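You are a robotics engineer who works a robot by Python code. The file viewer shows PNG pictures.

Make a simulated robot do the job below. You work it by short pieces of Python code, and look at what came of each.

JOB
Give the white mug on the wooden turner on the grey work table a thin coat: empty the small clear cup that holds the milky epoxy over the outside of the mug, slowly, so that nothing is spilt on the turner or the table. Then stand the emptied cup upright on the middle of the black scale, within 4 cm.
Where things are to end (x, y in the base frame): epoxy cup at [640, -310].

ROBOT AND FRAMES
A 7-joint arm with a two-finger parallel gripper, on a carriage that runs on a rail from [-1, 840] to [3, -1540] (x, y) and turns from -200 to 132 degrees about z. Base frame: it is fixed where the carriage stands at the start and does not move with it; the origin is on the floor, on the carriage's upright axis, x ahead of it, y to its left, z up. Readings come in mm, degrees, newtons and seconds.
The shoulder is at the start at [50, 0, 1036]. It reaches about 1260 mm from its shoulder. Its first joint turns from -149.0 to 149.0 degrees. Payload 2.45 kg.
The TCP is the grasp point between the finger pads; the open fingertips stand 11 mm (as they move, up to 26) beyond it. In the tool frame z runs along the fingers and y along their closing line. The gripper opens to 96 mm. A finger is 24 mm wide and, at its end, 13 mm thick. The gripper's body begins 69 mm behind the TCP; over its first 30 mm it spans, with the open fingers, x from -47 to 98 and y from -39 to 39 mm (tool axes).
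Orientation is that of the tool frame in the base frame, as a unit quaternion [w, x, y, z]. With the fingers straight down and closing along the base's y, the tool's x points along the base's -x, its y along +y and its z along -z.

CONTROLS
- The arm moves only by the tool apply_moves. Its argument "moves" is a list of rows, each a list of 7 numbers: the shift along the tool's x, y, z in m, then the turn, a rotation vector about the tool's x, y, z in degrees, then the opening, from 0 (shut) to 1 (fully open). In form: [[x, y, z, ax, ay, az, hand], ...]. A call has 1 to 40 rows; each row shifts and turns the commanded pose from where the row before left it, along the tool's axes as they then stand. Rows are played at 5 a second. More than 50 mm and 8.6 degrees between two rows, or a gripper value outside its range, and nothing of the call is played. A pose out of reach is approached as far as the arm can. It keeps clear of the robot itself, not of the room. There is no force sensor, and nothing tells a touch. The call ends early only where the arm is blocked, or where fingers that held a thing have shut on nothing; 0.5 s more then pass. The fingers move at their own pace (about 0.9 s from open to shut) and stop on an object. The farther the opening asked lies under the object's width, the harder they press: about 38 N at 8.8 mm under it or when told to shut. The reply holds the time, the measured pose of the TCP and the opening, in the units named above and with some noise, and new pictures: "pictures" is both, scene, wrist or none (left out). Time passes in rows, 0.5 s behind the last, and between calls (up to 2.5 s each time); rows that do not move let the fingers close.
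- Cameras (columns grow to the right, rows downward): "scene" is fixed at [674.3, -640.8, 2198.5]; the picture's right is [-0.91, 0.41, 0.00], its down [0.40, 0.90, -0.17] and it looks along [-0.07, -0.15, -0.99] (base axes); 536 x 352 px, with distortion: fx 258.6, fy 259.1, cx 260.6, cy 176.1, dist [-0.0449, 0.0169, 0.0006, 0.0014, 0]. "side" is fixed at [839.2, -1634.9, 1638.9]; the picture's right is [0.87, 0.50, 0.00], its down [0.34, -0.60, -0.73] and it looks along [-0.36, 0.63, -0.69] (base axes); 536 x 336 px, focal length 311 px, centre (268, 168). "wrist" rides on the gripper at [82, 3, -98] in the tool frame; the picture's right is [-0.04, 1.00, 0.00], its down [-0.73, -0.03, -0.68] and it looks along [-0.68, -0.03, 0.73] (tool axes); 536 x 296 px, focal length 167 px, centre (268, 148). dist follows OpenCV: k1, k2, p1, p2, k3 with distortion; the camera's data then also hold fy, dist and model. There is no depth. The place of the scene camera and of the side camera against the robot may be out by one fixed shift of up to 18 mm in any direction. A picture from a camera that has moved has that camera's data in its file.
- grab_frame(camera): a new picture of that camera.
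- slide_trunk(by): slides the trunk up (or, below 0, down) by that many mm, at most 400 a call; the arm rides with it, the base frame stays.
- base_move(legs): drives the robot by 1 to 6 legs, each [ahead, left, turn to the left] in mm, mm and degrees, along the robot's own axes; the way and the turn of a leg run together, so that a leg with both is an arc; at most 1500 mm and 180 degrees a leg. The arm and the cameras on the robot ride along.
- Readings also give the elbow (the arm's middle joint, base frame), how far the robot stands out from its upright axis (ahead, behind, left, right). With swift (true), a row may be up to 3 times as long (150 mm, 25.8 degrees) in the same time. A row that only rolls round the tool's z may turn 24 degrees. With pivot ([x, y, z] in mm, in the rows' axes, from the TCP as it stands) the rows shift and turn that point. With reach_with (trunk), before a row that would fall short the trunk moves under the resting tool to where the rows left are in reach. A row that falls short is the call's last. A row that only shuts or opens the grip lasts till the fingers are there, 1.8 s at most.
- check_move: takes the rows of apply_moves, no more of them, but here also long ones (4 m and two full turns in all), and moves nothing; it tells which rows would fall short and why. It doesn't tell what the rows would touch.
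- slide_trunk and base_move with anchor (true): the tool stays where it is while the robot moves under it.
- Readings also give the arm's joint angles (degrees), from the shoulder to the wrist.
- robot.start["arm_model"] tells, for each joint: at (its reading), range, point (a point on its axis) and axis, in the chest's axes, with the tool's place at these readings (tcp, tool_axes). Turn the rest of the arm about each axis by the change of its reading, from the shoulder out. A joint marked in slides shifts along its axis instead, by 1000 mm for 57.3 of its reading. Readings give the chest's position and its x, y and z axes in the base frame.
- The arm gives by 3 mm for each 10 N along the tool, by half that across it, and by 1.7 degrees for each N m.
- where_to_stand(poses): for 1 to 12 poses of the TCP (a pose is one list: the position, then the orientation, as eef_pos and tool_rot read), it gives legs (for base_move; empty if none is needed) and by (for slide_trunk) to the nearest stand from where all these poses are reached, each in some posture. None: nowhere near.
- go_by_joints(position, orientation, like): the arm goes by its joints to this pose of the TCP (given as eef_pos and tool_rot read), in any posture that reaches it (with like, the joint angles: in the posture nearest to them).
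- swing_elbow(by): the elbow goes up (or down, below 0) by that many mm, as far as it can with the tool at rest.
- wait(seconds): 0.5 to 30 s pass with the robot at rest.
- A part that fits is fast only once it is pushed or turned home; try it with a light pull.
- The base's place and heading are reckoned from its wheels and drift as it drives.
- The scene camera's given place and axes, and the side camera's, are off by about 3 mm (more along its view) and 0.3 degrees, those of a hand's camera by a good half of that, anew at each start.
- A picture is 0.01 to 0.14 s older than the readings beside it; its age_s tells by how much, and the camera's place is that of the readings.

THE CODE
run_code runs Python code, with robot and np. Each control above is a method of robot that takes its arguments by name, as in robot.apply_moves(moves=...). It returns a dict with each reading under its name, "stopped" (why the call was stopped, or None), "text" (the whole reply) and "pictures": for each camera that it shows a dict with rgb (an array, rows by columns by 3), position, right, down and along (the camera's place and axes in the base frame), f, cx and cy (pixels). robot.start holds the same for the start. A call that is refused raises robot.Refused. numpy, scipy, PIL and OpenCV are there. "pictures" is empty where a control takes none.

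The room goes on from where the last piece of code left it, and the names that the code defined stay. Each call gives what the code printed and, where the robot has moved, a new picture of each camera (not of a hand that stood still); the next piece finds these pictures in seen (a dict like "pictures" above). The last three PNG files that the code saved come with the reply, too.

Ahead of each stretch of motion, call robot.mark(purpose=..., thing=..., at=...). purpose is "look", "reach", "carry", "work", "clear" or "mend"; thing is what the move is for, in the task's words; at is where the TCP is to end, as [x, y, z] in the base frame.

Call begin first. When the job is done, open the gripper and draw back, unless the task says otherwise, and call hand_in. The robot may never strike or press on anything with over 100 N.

Request:
begin()

```text
The code runs in /workdir/runs/start0.
clock: 0.0
eef_pos: [-30.8, -913.2, 1256.9]
tool_rot: [0.0, 0.0, 1.0, -0.004]
grip_width: 96.2
joint angles: [95.1, 115.6, 15.9, 15.9, 0.0, -115.2, -95.1]
elbow: [-23.8, -822.4, 1430.3]
trunk travel left (down, up): [-541.0, 169.0]
robot x, y, heading: [-0.5, -1.6, 0.0]
stands out: [219.0, 219.0, 1050.0, 1750.0]
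chest position: [-0.8, -0.8, 1035.6]
chest axes: [[1.0, 0.0, 0.0], [0.0, 1.0, 0.0], [0.0, 0.0, 1.0]]
at 0 s; pictures: scene, wrist, side
```

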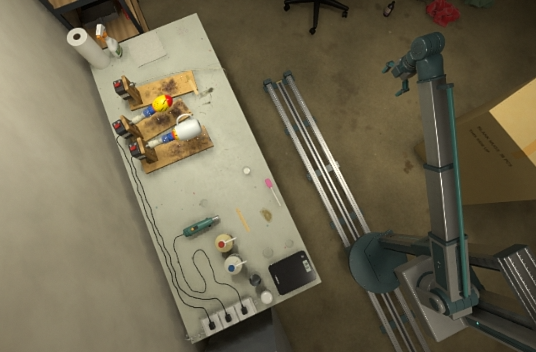

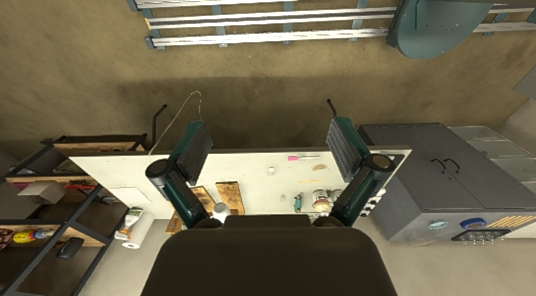

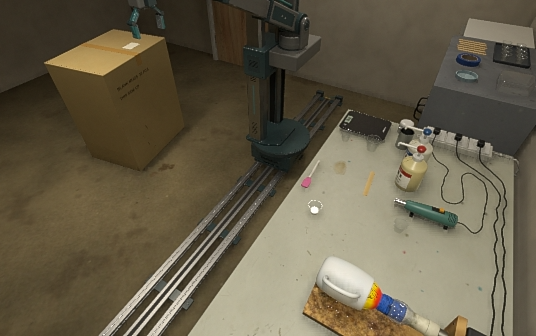

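```python
from PIL import Image
import json
s=robot.start
for k,v in s.items():
    if k!='pictures': print(k,v)
for k,p in s['pictures'].items():
    print(k,{a:b for a,b in p.items() if a!='rgb'})
def up(rgb,name,box=None,k=3):
    im=Image.fromarray(np.asarray(rgb).astype(np.uint8))
    if box: im=im.crop(box)
    im=im.resize((im.width*k,im.height*k),Image.LANCZOS); im.save(name)
up(s['pictures']['scene']['rgb'],'a.png',(60,0,340,352),4)
up(s['pictures']['side']['rgb'],'b.png',(236,90,536,336),5)
up(s['pictures']['wrist']['rgb'],'c.png',None,3)
```

```text
stopped None
text clock: 0.0
eef_pos: [-30.8, -913.2, 1256.9]
tool_rot: [0.0, 0.0, 1.0, -0.004]
grip_width: 96.2
joint angles: [95.1, 115.6, 15.9, 15.9, 0.0, -115.2, -95.1]
elbow: [-23.8, -822.4, 1430.3]
trunk travel left (down, up): [-541.0, 169.0]
robot x, y, heading: [-0.5, -1.6, 0.0]
stands out: [219.0, 219.0, 1050.0, 1750.0]
chest position: [-0.8, -0.8, 1035.6]
chest axes: [[1.0, 0.0, 0.0], [0.0, 1.0, 0.0], [0.0, 0.0, 1.0]]
clock 0.0
eef_pos [-30.8, -913.2, 1256.9]
tool_rot [0.0, 0.0, 1.0, -0.004]
grip_width 96.2
joint angles [95.1, 115.6, 15.9, 15.9, 0.0, -115.2, -95.1]
elbow [-23.8, -822.4, 1430.3]
trunk travel left (down, up) [-541.0, 169.0]
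robot x, y, heading [-0.5, -1.6, 0.0]
stands out [219.0, 219.0, 1050.0, 1750.0]
chest position [-0.8, -0.8, 1035.6]
chest axes [[1.0, 0.0, 0.0], [0.0, 1.0, 0.0], [0.0, 0.0, 1.0]]
arm_model {'at': [95.09, 115.6, 15.89, 15.89, 0.0, -115.16, -95.09], 'range': [[-147.0, 147.0], [38.0, 138.0], [0.0, 17.0], [0.0, 17.0], [-164.0, 164.0], [-115.0, 115.0], [-172.0, 172.0]], 'point': [[50.0, 0.0, -130.0], [50.0, 0.0, 0.0], [0.6, -554.5, 266.8], [-23.2, -821.6, 395.3], [-23.2, -821.6, 395.3], [-31.2, -911.4, 438.5], [-31.3, -911.9, 373.5]], 'axis': [[0.0, 0.0, -1.0], [-0.9961, 0.0888, 0.0], [-0.0801, -0.8982, 0.4322], [-0.0801, -0.8982, 0.4322], [-0.0801, -0.8982, 0.4322], [-0.996, 0.0888, 0.0001], [-0.0007, -0.0076, -1.0]], 'slides': [False, False, True, True, False, False, False], 'tcp': [-31.4, -913.1, 221.9], 'tool_axes': [[-1.0, 0.0001, 0.0007], [0.0001, 1.0, -0.0076], [-0.0007, -0.0076, -1.0]]}
scene {'position': array([ 674.3, -640.8, 2198.5]), 'right': array([-0.9123,  0.4095,  0.    ]), 'down': array([ 0.4036,  0.8991, -0.1695]), 'along': array([-0.0694, -0.1546, -0.9855]), 'f': 258.6, 'cx': 260.6, 'cy': 176.1, 'fy': 259.1, 'dist': array([-0.0449,  0.0169,  0.0006,  0.0014,  0.    ]), 'model': 'radial', 'age_s': 0.03}
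wrist {'position': array([-113.1, -908.2, 1356.9]), 'right': array([ 0.0387,  0.9993, -0.0077]), 'down': array([ 0.7347, -0.0233,  0.678 ]), 'along': array([ 0.6774, -0.0318, -0.7349]), 'f': 167.2, 'cx': 268.0, 'cy': 148.0, 'age_s': 0.047}
side {'position': array([  839.2, -1634.9,  1638.9]), 'right': array([0.8657, 0.5006, 0.    ]), 'down': array([ 0.3446, -0.5959, -0.7254]), 'along': array([-0.3631,  0.628 , -0.6883]), 'f': 311.0, 'cx': 268.0, 'cy': 168.0, 'age_s': 0.05}
at 0 s; pictures: a.png, b.png, c.png
```

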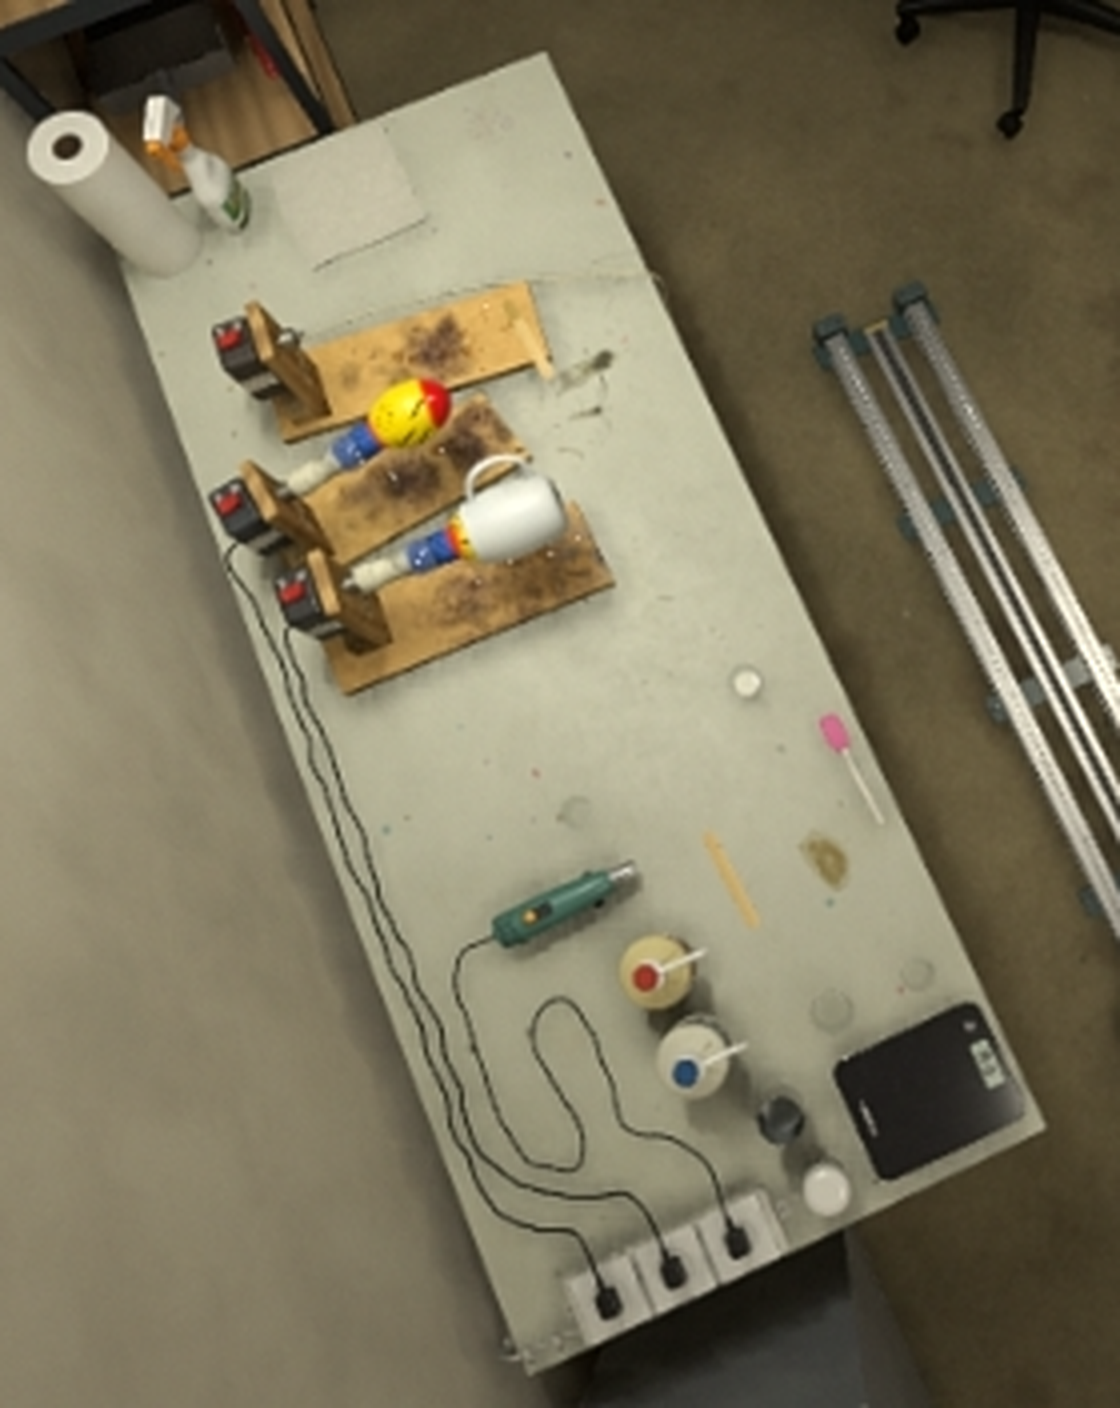

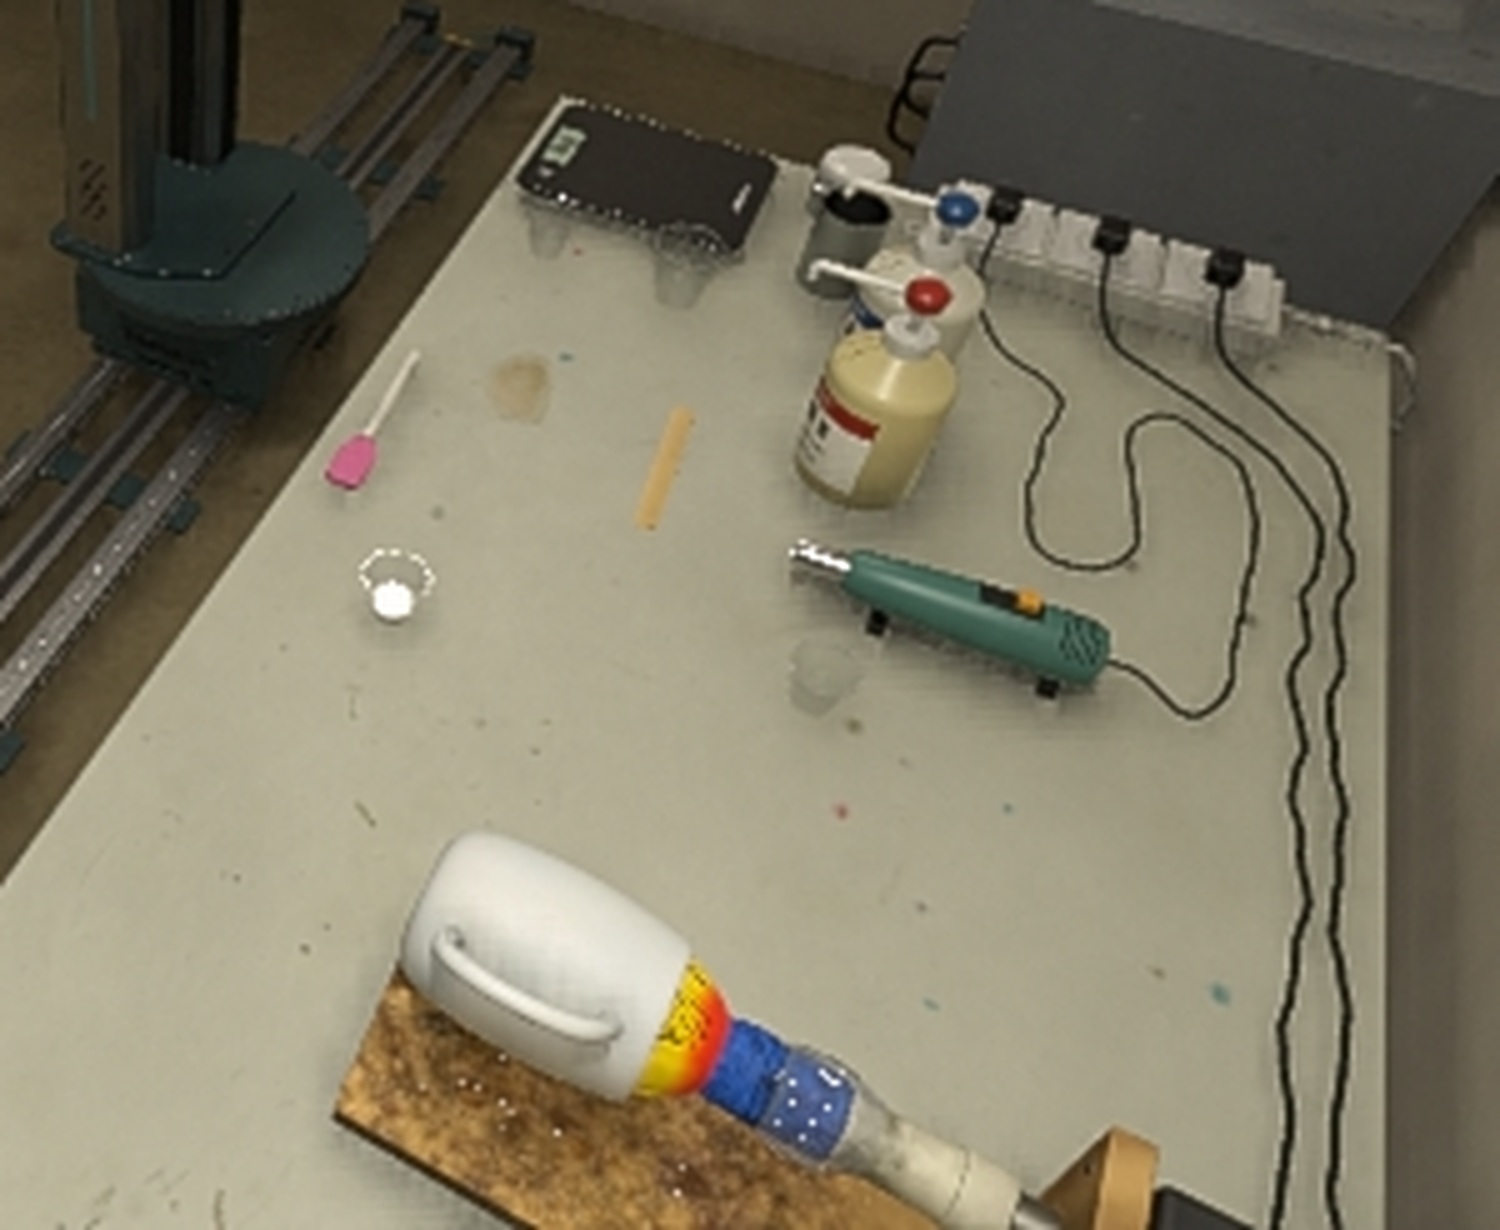

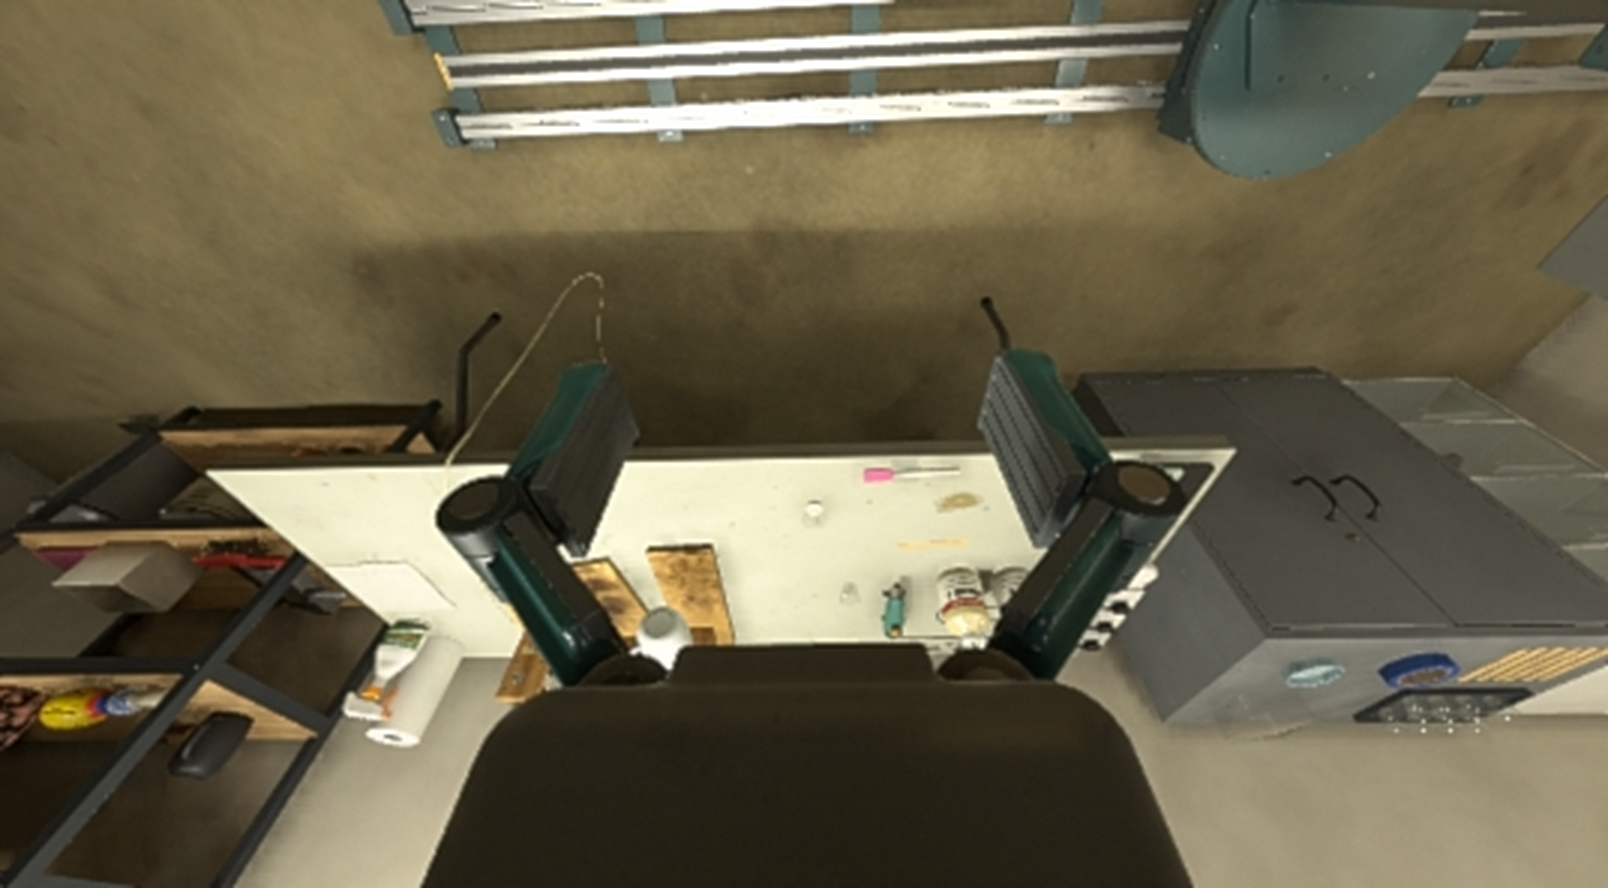

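```python
import cv2
from scipy.spatial.transform import Rotation as Rot
def ray(p,u,v):
    fx=p['f']; fy=p.get('fy',fx)
    if 'dist' in p:
        K=np.array([[fx,0,p['cx']],[0,fy,p['cy']],[0,0,1]])
        x,y=cv2.undistortPoints(np.array([[[u,v]]],float),K,np.array(p['dist']))[0,0]
    else: x,y=(u-p['cx'])/fx,(v-p['cy'])/fy
    d=np.array(p['along'])+x*np.array(p['right'])+y*np.array(p['down'])
    return np.array(p['position'],float),d/np.linalg.norm(d)
def proj(p,X):
    X=np.atleast_2d(np.array(X,float))-np.array(p['position'])
    c=np.stack([X@np.array(p['right']),X@np.array(p['down']),X@np.array(p['along'])],1)
    fx=p['f']; fy=p.get('fy',fx)
    K=np.array([[fx,0,p['cx']],[0,fy,p['cy']],[0,0,1]])
    return cv2.projectPoints(c,np.zeros(3),np.zeros(3),K,np.array(p.get('dist',np.zeros(5)),float))[0][:,0]
def onz(p,u,v,z):
    o,d=ray(p,u,v); return o+d*(z-o[2])/d[2]
def tri(*obs):
    A=np.zeros((3,3));b=np.zeros(3);R=[]
    for p,u,v in obs:
        o,d=ray(p,u,v);M=np.eye(3)-np.outer(d,d);A+=M;b+=M@o;R.append((o,M))
    X=np.linalg.solve(A,b)
    return X.round(1),[round(float(np.linalg.norm(M@(X-o))),1) for o,M in R]
P=s['pictures'];SC,SI,W0=P['scene'],P['side'],P['wrist']
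a=lambda x,y:(SC,60+x/4-.5,y/4-.5)
b=lambda x,y:(SI,236+x/5-.5,90+y/5-.5)
c=lambda x,y:(W0,x/3-.5,y/3-.5)
print('cup epoxy',tri(a(746,684),b(392,600)),tri(a(746,684),b(392,600),c(814,509)))
print('spatula',tri(a(834,732),b(352,462)),tri(a(834,732),b(352,462),c(878,475)))
print('table corner',tri(a(1045,1128),b(562,97)),tri(a(1045,1128),b(562,97),c(1236,450)))
print('stick ends',tri(a(709,834),b(646,527)),tri(a(755,924),b(684,408)))
print('board corner',tri(a(575,503),b(335,1112)))
print('red pump',tri(a(645,977),b(928,295)))
print('scale disp',tri(a(987,1063),b(565,146)))
fr=[]
for i in range(8):
    r=robot.grab_frame(camera='side'); fr.append(r); print(r.get('clock'),r['text'][:100])
ims=[np.asarray(r['pictures']['side']['rgb'])[240:336,300:420] for r in fr]
up(np.vstack([np.hstack(ims[:4]),np.hstack(ims[4:])]),'a.png',None,3)
```

```text
cup epoxy (array([ 630.4, -932.1,  753.3]), [4.8, 4.8]) (array([ 627.4, -927.9,  740.4]), [9.3, 5.9, 6.0])
spatula (array([ 545.1, -818.3,  751. ]), [4.2, 4.2]) (array([ 540.7, -812.5,  737.7]), [9.7, 5.4, 6.7])
table corner (array([ 507.1, -213.2,  739.6]), [4.7, 4.7]) (array([ 503.3, -205.5,  730.3]), [8.2, 4.7, 4.8])
stick ends (array([ 765.2, -759.3,  741.2]), [2.7, 2.7]) (array([ 754.3, -620.2,  746.2]), [4.2, 4.2])
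board corner (array([  751.6, -1282.7,   756.9]), [5.2, 5.2])
red pump (array([ 889.7, -619.3,  923.9]), [4.4, 4.4])
scale disp (array([ 544.9, -325.5,  758.1]), [3.2, 3.2])
None taken
None taken
None taken
None taken
None taken
None taken
None taken
None taken
at 0 s; pictures: a.png
```

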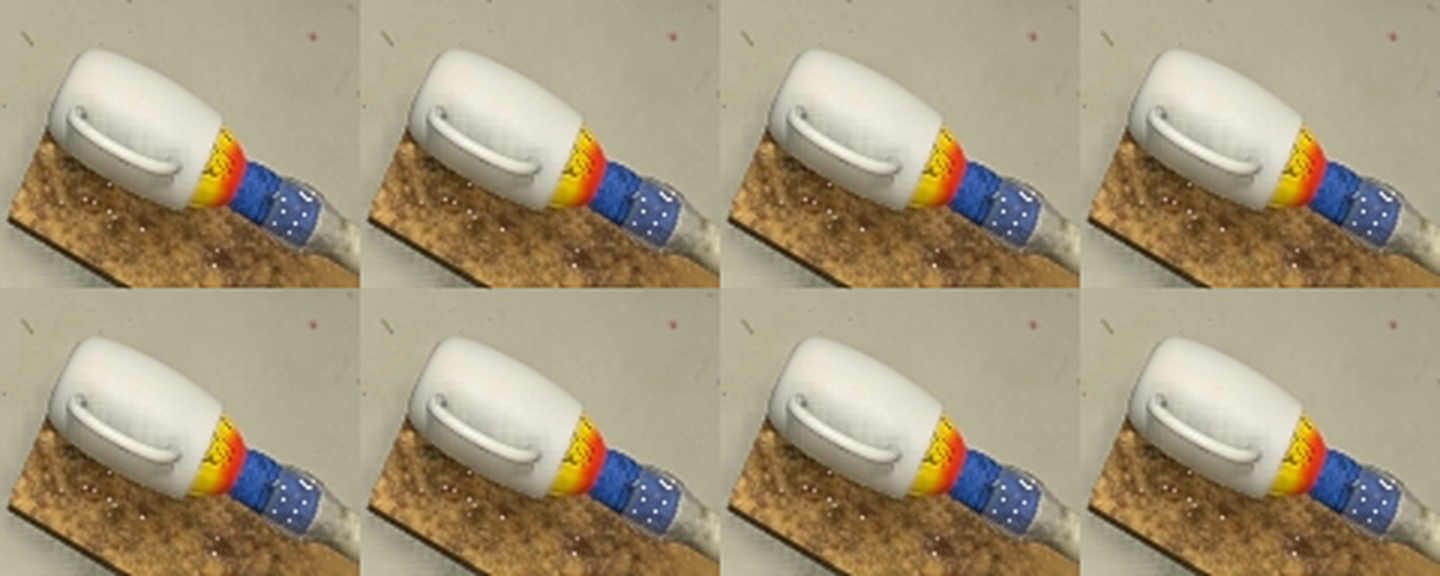

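```python
def avg(cam,n=8):
    L=[robot.grab_frame(camera=cam)['pictures'][cam] for i in range(n)]
    p=dict(L[0]); p['rgb']=np.mean([np.asarray(q['rgb'],float) for q in L],0)
    for k in ('position','right','down','along'): p[k]=np.mean([q[k] for q in L],0)
    return p
SC,SI,W0=avg('scene'),avg('side'),avg('wrist')
print({k:v for k,v in W0.items() if k!='rgb'})
r=robot.wait(seconds=1.0); print(r['text'])
SC1,SI1,W1=avg('scene'),avg('side'),avg('wrist')
up(np.hstack([SI['rgb'][240:336,300:420],SI1['rgb'][240:336,300:420]]),'a.png',None,6)
up(np.hstack([SC['rgb'][70:180,105:225],SC1['rgb'][70:180,105:225]]),'b.png',None,7)
```

```text
{'position': array([-113.1, -908.2, 1356.9]), 'right': array([ 0.0387,  0.9993, -0.0077]), 'down': array([ 0.7347, -0.0233,  0.678 ]), 'along': array([ 0.6774, -0.0318, -0.7349]), 'f': 167.2, 'cx': 268.0, 'cy': 148.0, 'age_s': 0.047}
clock: 1.0
eef_pos: [-30.8, -913.2, 1256.9]
tool_rot: [0.0, 0.0, 1.0, -0.004]
grip_width: 96.2
joint angles: [95.1, 115.6, 15.9, 15.9, 0.0, -115.2, -95.1]
elbow: [-23.8, -822.4, 1430.3]
trunk travel left (down, up): [-541.0, 169.0]
robot x, y, heading: [-0.5, -1.6, 0.0]
stands out: [218.0, 218.0, 1050.0, 1750.0]
chest position: [-0.8, -0.8, 1035.6]
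chest axes: [[1.0, 0.0, 0.0], [0.0, 1.0, 0.0], [0.0, 0.0, 1.0]]
at 1 s; pictures: scene, wrist, side, a.png, b.png
```

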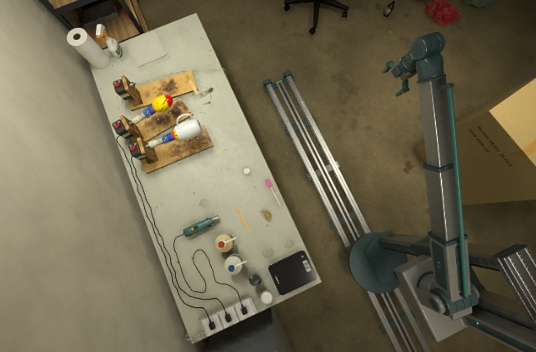

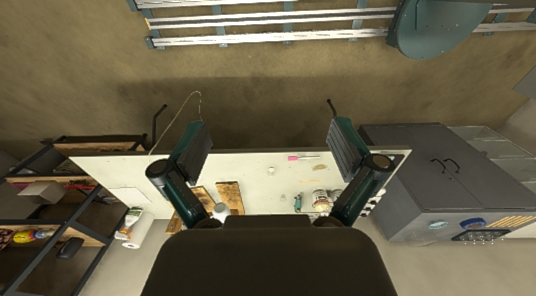

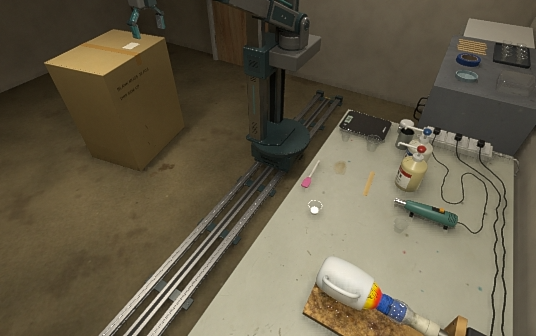

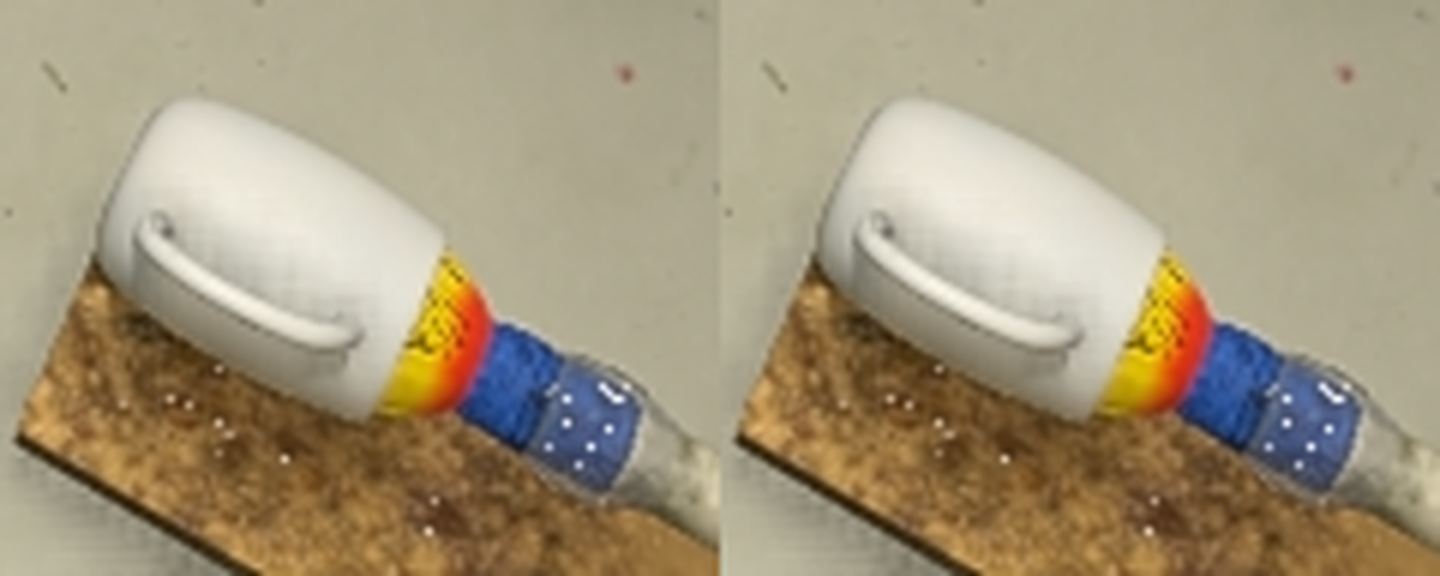

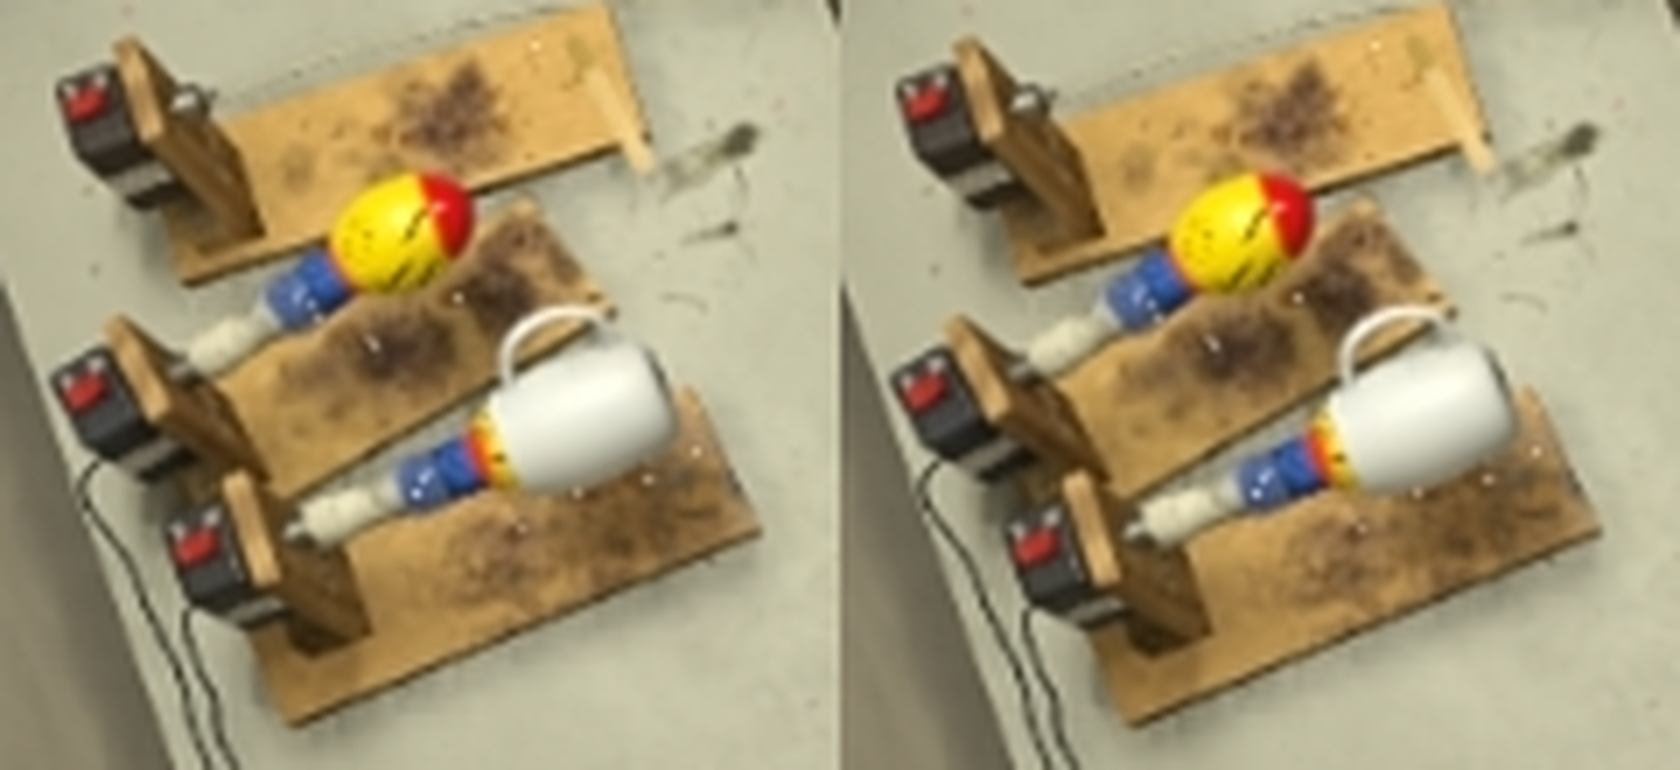

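```python
def zoom(p,box,k,gain=None):
    im=np.asarray(p['rgb'],float)[box[1]:box[3],box[0]:box[2]]
    if gain: im=(im-np.median(im,(0,1)))*gain+150
    return cv2.resize(np.clip(im,0,255).astype(np.uint8),None,fx=k,fy=k,interpolation=cv2.INTER_CUBIC)
def save(im,n): Image.fromarray(im).save(n)
save(np.hstack([zoom(SI,(300,193,330,223),18,2.5),zoom(SC,(232,156,262,186),18,2.5),zoom(W0,(256,156,286,186),18,2.5)]),'a.png')
save(np.hstack([zoom(SI,(330,100,410,170),10,1.5),zoom(SC,(250,228,330,298),10,1.5)]),'b.png')
print('chair',onz(SC,318,2,100))
print('mug bottom',tri((SC,105+662/7-.5,70+383/7-.5),(SI,300+140/6-.5,240+180/6-.5)),tri((SC,105+662/7-.5,70+383/7-.5),(SI,300+140/6-.5,240+180/6-.5),c(660,624)))
print('mug mouth',tri((SC,105+508/7-.5,70+445/7-.5),(SI,300+405/6-.5,240+330/6-.5)))
print('shaft',tri((SC,105+300/7-.5,70+530/7-.5),b(1025,1215)))
for uv in [(835,1062),(975,1000),(1032,1117),(884,1183)]: print('scale',onz(*a(*uv),760))
print('cups',tri(a(831,1010),b(688,250)),tri(a(917,973),b(549,215)))
```

```text
chair [ -657.45954304 -2278.29905937   100.        ]
mug bottom (array([  764. , -1226.2,   914.8]), [1.6, 1.6]) (array([  762.9, -1223.2,   899.9]), [9.3, 4.7, 7.5])
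mug mouth (array([  883.8, -1230.6,   911.1]), [5.6, 5.6])
shaft (array([ 1049. , -1232.8,   910.9]), [6.3, 6.3])
scale [ 733.1881484  -410.17540046  760.        ]
scale [ 527.40861471 -405.9395869   760.        ]
scale [ 523.60054287 -238.05283291  760.        ]
scale [ 738.1012123  -243.53960201  760.        ]
cups (array([ 704.9, -478.7,  795.5]), [4.3, 4.3]) (array([ 579.8, -474.1,  782.8]), [5.4, 5.4])
at 1 s; pictures: a.png, b.png
```

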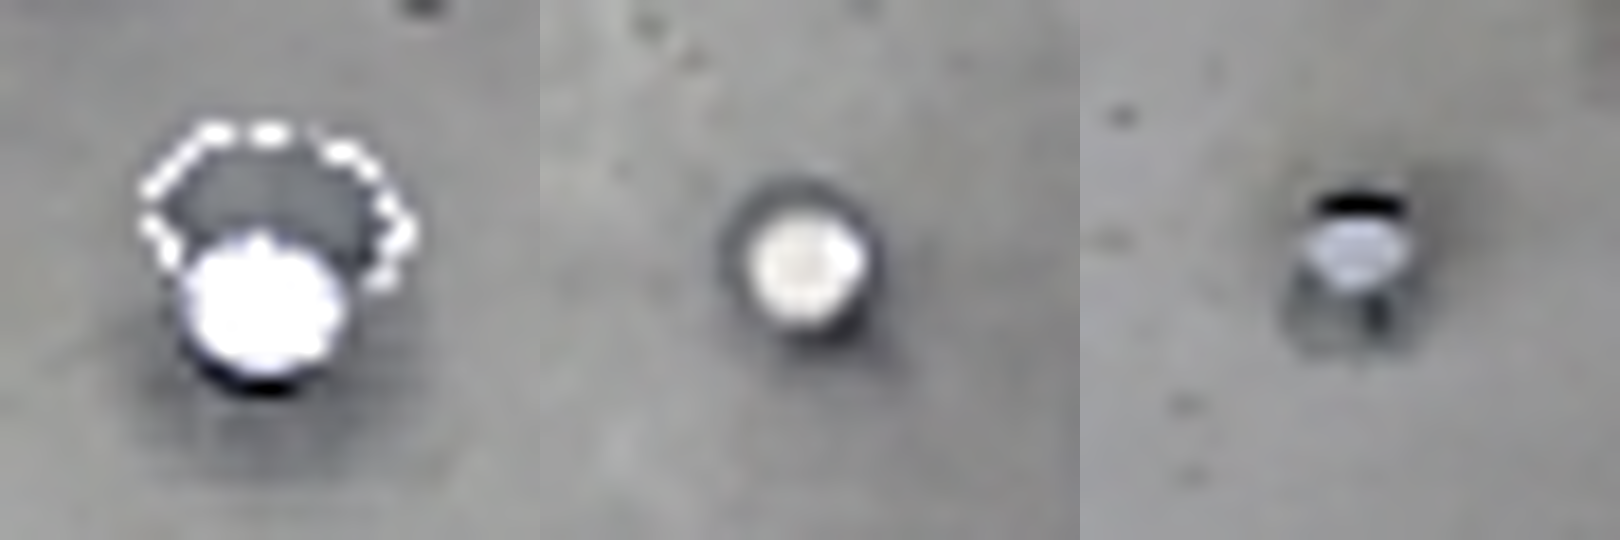

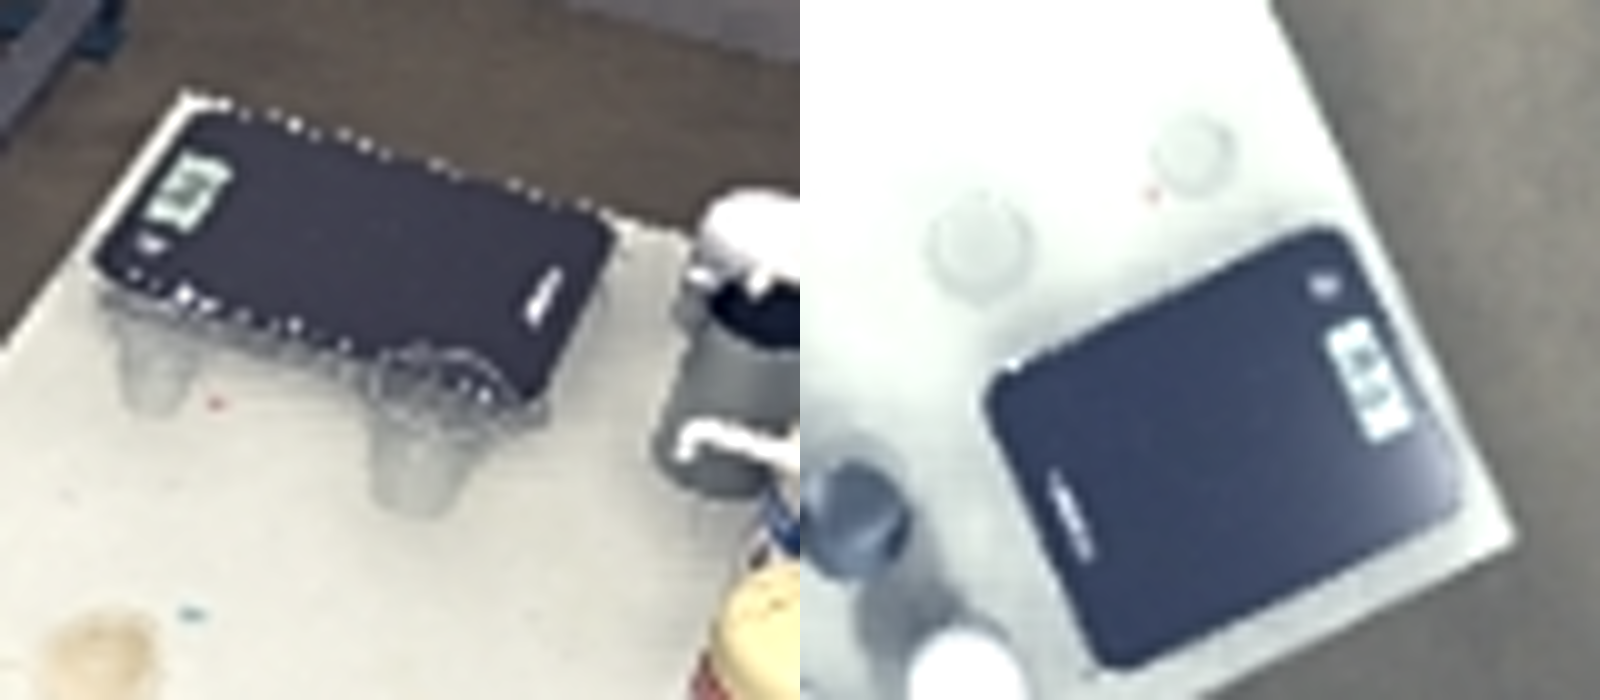

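```python
from scipy.spatial.transform import Slerp
def pose(r):
    w,x,y,z=r['tool_rot']; return np.array(r['eef_pos'],float),Rot.from_quat([x,y,z,w])
def quat(R):
    x,y,z,w=R.as_quat(); return [float(w),float(x),float(y),float(z)]
def ori(az,pit):
    a_,p_=np.radians([az,pit]); f=np.array([np.cos(a_),np.sin(a_),0]);u=np.array([0,0,1.])
    z=f*np.cos(p_)-u*np.sin(p_); x=f*np.sin(p_)+u*np.cos(p_)
    return Rot.from_matrix(np.stack([x,np.cross(z,x),z],1))
def ik(p,R,yb,zs=1036):
    M=R.as_matrix(); w=np.array(p)-216.6*M[:,2]-np.array([50,yb,zs]); d=np.linalg.norm(w); u=w/d
    j1=-np.degrees(np.arctan2(u[1],u[0])); j2=90+np.degrees(np.arcsin(u[2]))
    left=np.cross([0,0,1],u);left/=np.linalg.norm(left); dn=-np.cross(u,left)
    z=M[:,2]; j6=-np.degrees(np.arccos(z@u)); j5=np.degrees(np.arctan2(z@left,z@dn))
    y0=np.cross(u,z);y0/=np.linalg.norm(y0); j7=np.degrees(np.arctan2(np.cross(y0,M[:,1])@z,y0@M[:,1]))
    return np.round([j1,j2,d,j5,j6,j7],1)
def rows_from(p,R,path):
    rows=[]
    for q,Q,h in path:
        rows.append([*map(float,R.inv().apply(np.array(q)-p)/1000),*map(float,np.degrees((R.inv()*Q).as_rotvec())),float(h)]); p,R=np.array(q,float),Q
    return rows
def ease(n,e=0.3):
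    t=(np.arange(n)+.5)/n; v=np.minimum(1,np.minimum(t,1-t)/e); return np.cumsum(v)/v.sum()
def line(p,R,q,Q,n,h0,h1=None,e=0.3):
    h1=h0 if h1 is None else h1
    sl=Slerp([0,1],Rot.concatenate([R,Q]))
    return [(p+(np.array(q)-p)*t,sl(min(t,1)),h0+(h1-h0)*min(t,1)) for t in ease(n,e)]
p,R=pose(r); print(ik(p,R,0))
print('wp',ik([530,-900,960],ori(135,90),0),ik([530,-900,960],ori(135,90),-900),ik([530,-900,960],ori(135,90),-1150))
for yb in (-1100,-1150,-1200):
    print(yb,'grasp',ik([635,-920,765],ori(88,40),yb),'pre',ik([635,-990,830],ori(88,40),yb),'scale',ik([640,-310,785],ori(88,40),yb))
    for pit in (40,80,130,175): print('   pour',pit,ik([830,-1230,1000],ori(88,pit),yb))
path=line(p,R,[530,-900,960],ori(135,90),20,1)
print(robot.check_move(moves=rows_from(p,R,path))['text'])
```

```text
[  95.1  115.6 1014.2    0.  -115.1  -95. ]
wp [  61.9   97.8 1029.6   -0.   -97.8  -16.9] [  -0.   106.3  500.2    0.  -106.3   45. ] [ -27.5  104.6  559.2    0.  -104.6   72.5]
-1100 grasp [ -1.4  77.2 594.2  51.1 -79.2  82.2] pre [  5.5  83.5 585.7  49.9 -88.5  82.7] scale [-46.9  82.6 862.2  41.8 -49.  120.3]
   pour 40 [  20.9   97.1  835.2   50.  -109.    83.2]
   pour 80 [  12.1  102.5  816.    10.2 -104.1   82.2]
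   pour 130 [-7.000e-01  9.940e+01  7.956e+02 -4.050e+01 -9.890e+01  8.590e+01]
   pour 175 [ -6.2  88.8 792.4 -84.8 -98.1  92. ]
-1150 grasp [ -6.3  77.3 597.5  51.5 -75.5  85.4] pre [  0.6  83.4 583.1  50.3 -84.7  85.9] scale [-49.1  82.9 899.1  40.5 -47.8 122.8]
   pour 40 [  17.6   97.2  818.8   50.3 -106.6   85.5]
   pour 80 [   8.6  102.7  807.2   10.2 -103.6   85.7]
   pour 130 [  -4.3   99.4  797.7  -40.6 -101.2   88.7]
   pour 175 [  -9.8   88.8  799.3  -84.6 -101.6   92.3]
-1200 grasp [-11.2  77.4 604.9  51.7 -71.9  88.5] pre [ -4.4  83.4 584.7  50.4 -80.9  89. ] scale [-51.1  83.2 937.1  39.1 -46.8 125.1]
   pour 40 [  14.2   97.4  805.2   50.5 -104.1   87.8]
   pour 80 [   5.   102.8  801.5   10.3 -103.1   89.3]
   pour 130 [  -7.9   99.3  803.   -40.6 -103.5   91.5]
   pour 175 [ -13.3   88.8  809.3  -84.5 -105.1   92.6]
every row is in reach
at 1 s; pictures: scene, wrist, side
```

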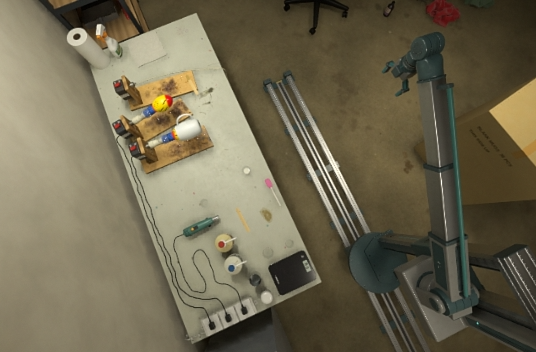

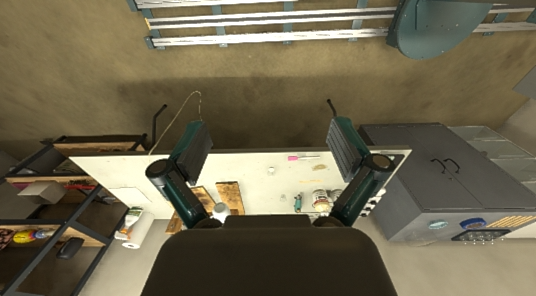

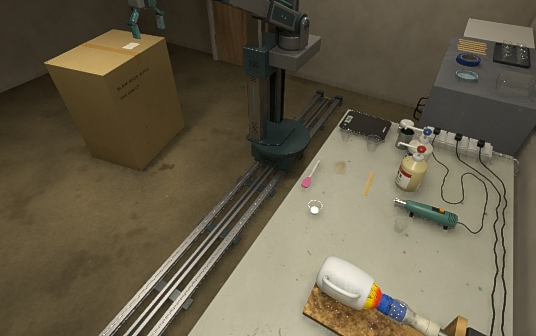

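```python
robot.mark(purpose="reach",thing="epoxy cup",at=[635,-920,765])
r=robot.apply_moves(moves=rows_from(p,R,path)); print(r['text'])
W2=avg('wrist');SC2=avg('scene');SI2=avg('side'); r2=r
print({k:v for k,v in W2.items() if k!='rgb'})
save(zoom(W2,(0,0,536,296),3),'a.png')
```

```text
clock: 5.4
eef_pos: [527.4, -900.6, 960.8]
tool_rot: [-0.001, 0.384, 0.924, -0.002]
grip_width: 96.2
joint angles: [62.0, 97.9, 16.3, 16.3, -0.2, -97.8, -16.9]
elbow: [483.4, -810.2, 1162.4]
joints allow a turn about the tool's z of: [190.0, -150.0]
trunk travel left (down, up): [-541.0, 169.0]
robot x, y, heading: [-0.5, -1.6, 0.0]
stands out: [582.0, 219.0, 1050.0, 1750.0]
chest position: [-0.7, -0.8, 1035.6]
chest axes: [[1.0, 0.0, -0.0001], [0.0, 1.0, 0.0], [0.0001, 0.0, 1.0]]
{'position': array([ 471.9, -839.2, 1059.8]), 'right': array([ 0.7362,  0.6768, -0.0031]), 'down': array([ 0.4982, -0.5388,  0.6792]), 'along': array([ 0.458 , -0.5017, -0.7338]), 'f': 167.2, 'cx': 268.0, 'cy': 148.0, 'age_s': 0.025}
at 5 s; pictures: scene, wrist, side, a.png
```

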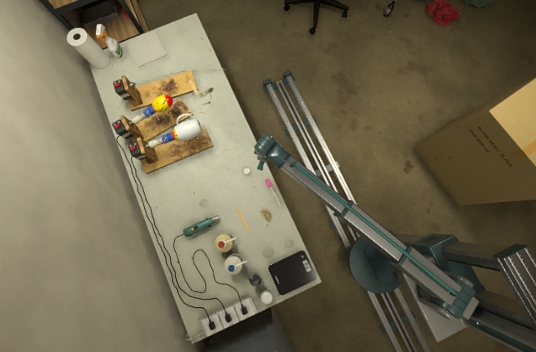

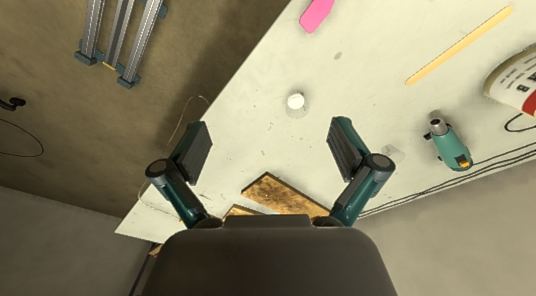

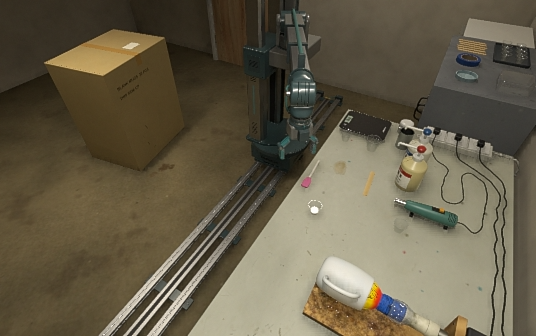

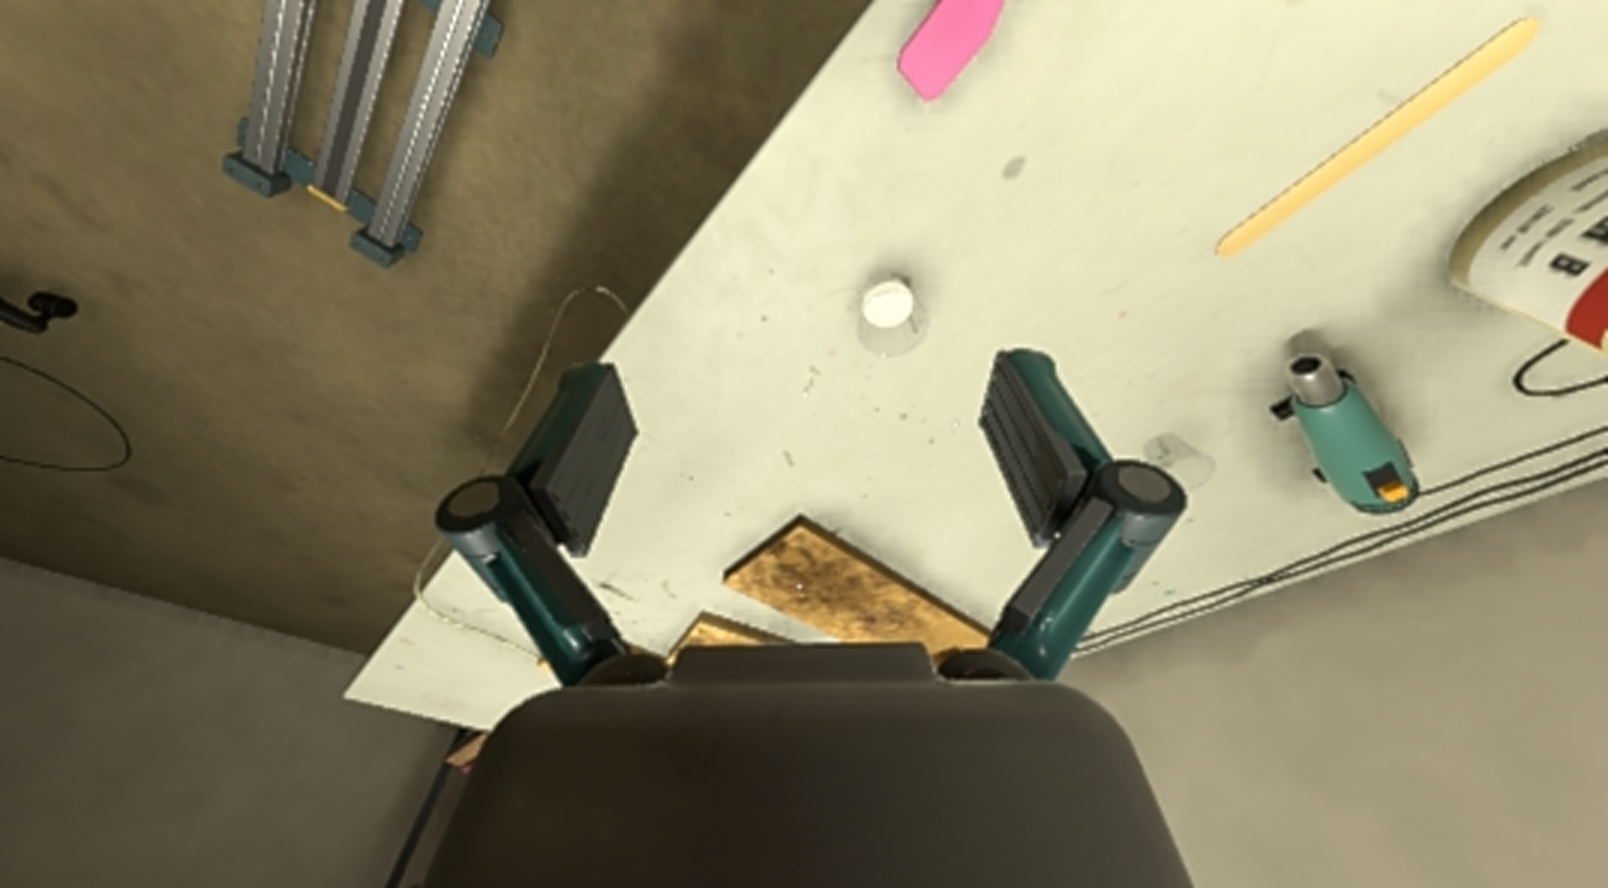

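```python
robot.mark(purpose="reach",thing="epoxy cup",at=[635,-920,765])
r=robot.base_move(legs=[[0,-1150,0]],anchor=True); print(r['text'])
W3=avg('wrist');SC3=avg('scene');SI3=avg('side'); r3=r
print({k:v for k,v in W3.items() if k!='rgb'})
save(zoom(W3,(0,0,536,296),3),'a.png')
```

```text
clock: 27.7
eef_pos: [525.5, -858.0, 961.0]
tool_rot: [0.0, 0.38, 0.925, -0.002]
grip_width: 96.2
joint angles: [-27.7, 104.7, 2.8, 2.8, -0.1, -104.8, 72.7]
elbow: [440.6, -903.5, 1150.5]
trunk travel left (down, up): [-541.0, 169.0]
robot x, y, heading: [-0.4, -1111.8, 0.2]
stands out: [580.0, 219.0, 2161.0, 639.0]
chest position: [1.8, -1110.8, 1037.0]
chest axes: [[1.0, 0.0051, -0.0002], [-0.0051, 1.0, 0.0], [0.0002, 0.0, 1.0]]
{'position': array([ 469.9, -798.2, 1058.7]), 'right': array([ 0.7324,  0.6809, -0.0019]), 'down': array([ 0.4994, -0.5353,  0.6813]), 'along': array([ 0.4628, -0.4999, -0.732 ]), 'f': 167.2, 'cx': 268.0, 'cy': 148.0, 'age_s': 0.037}
at 28 s; pictures: scene, wrist, side, a.png
```

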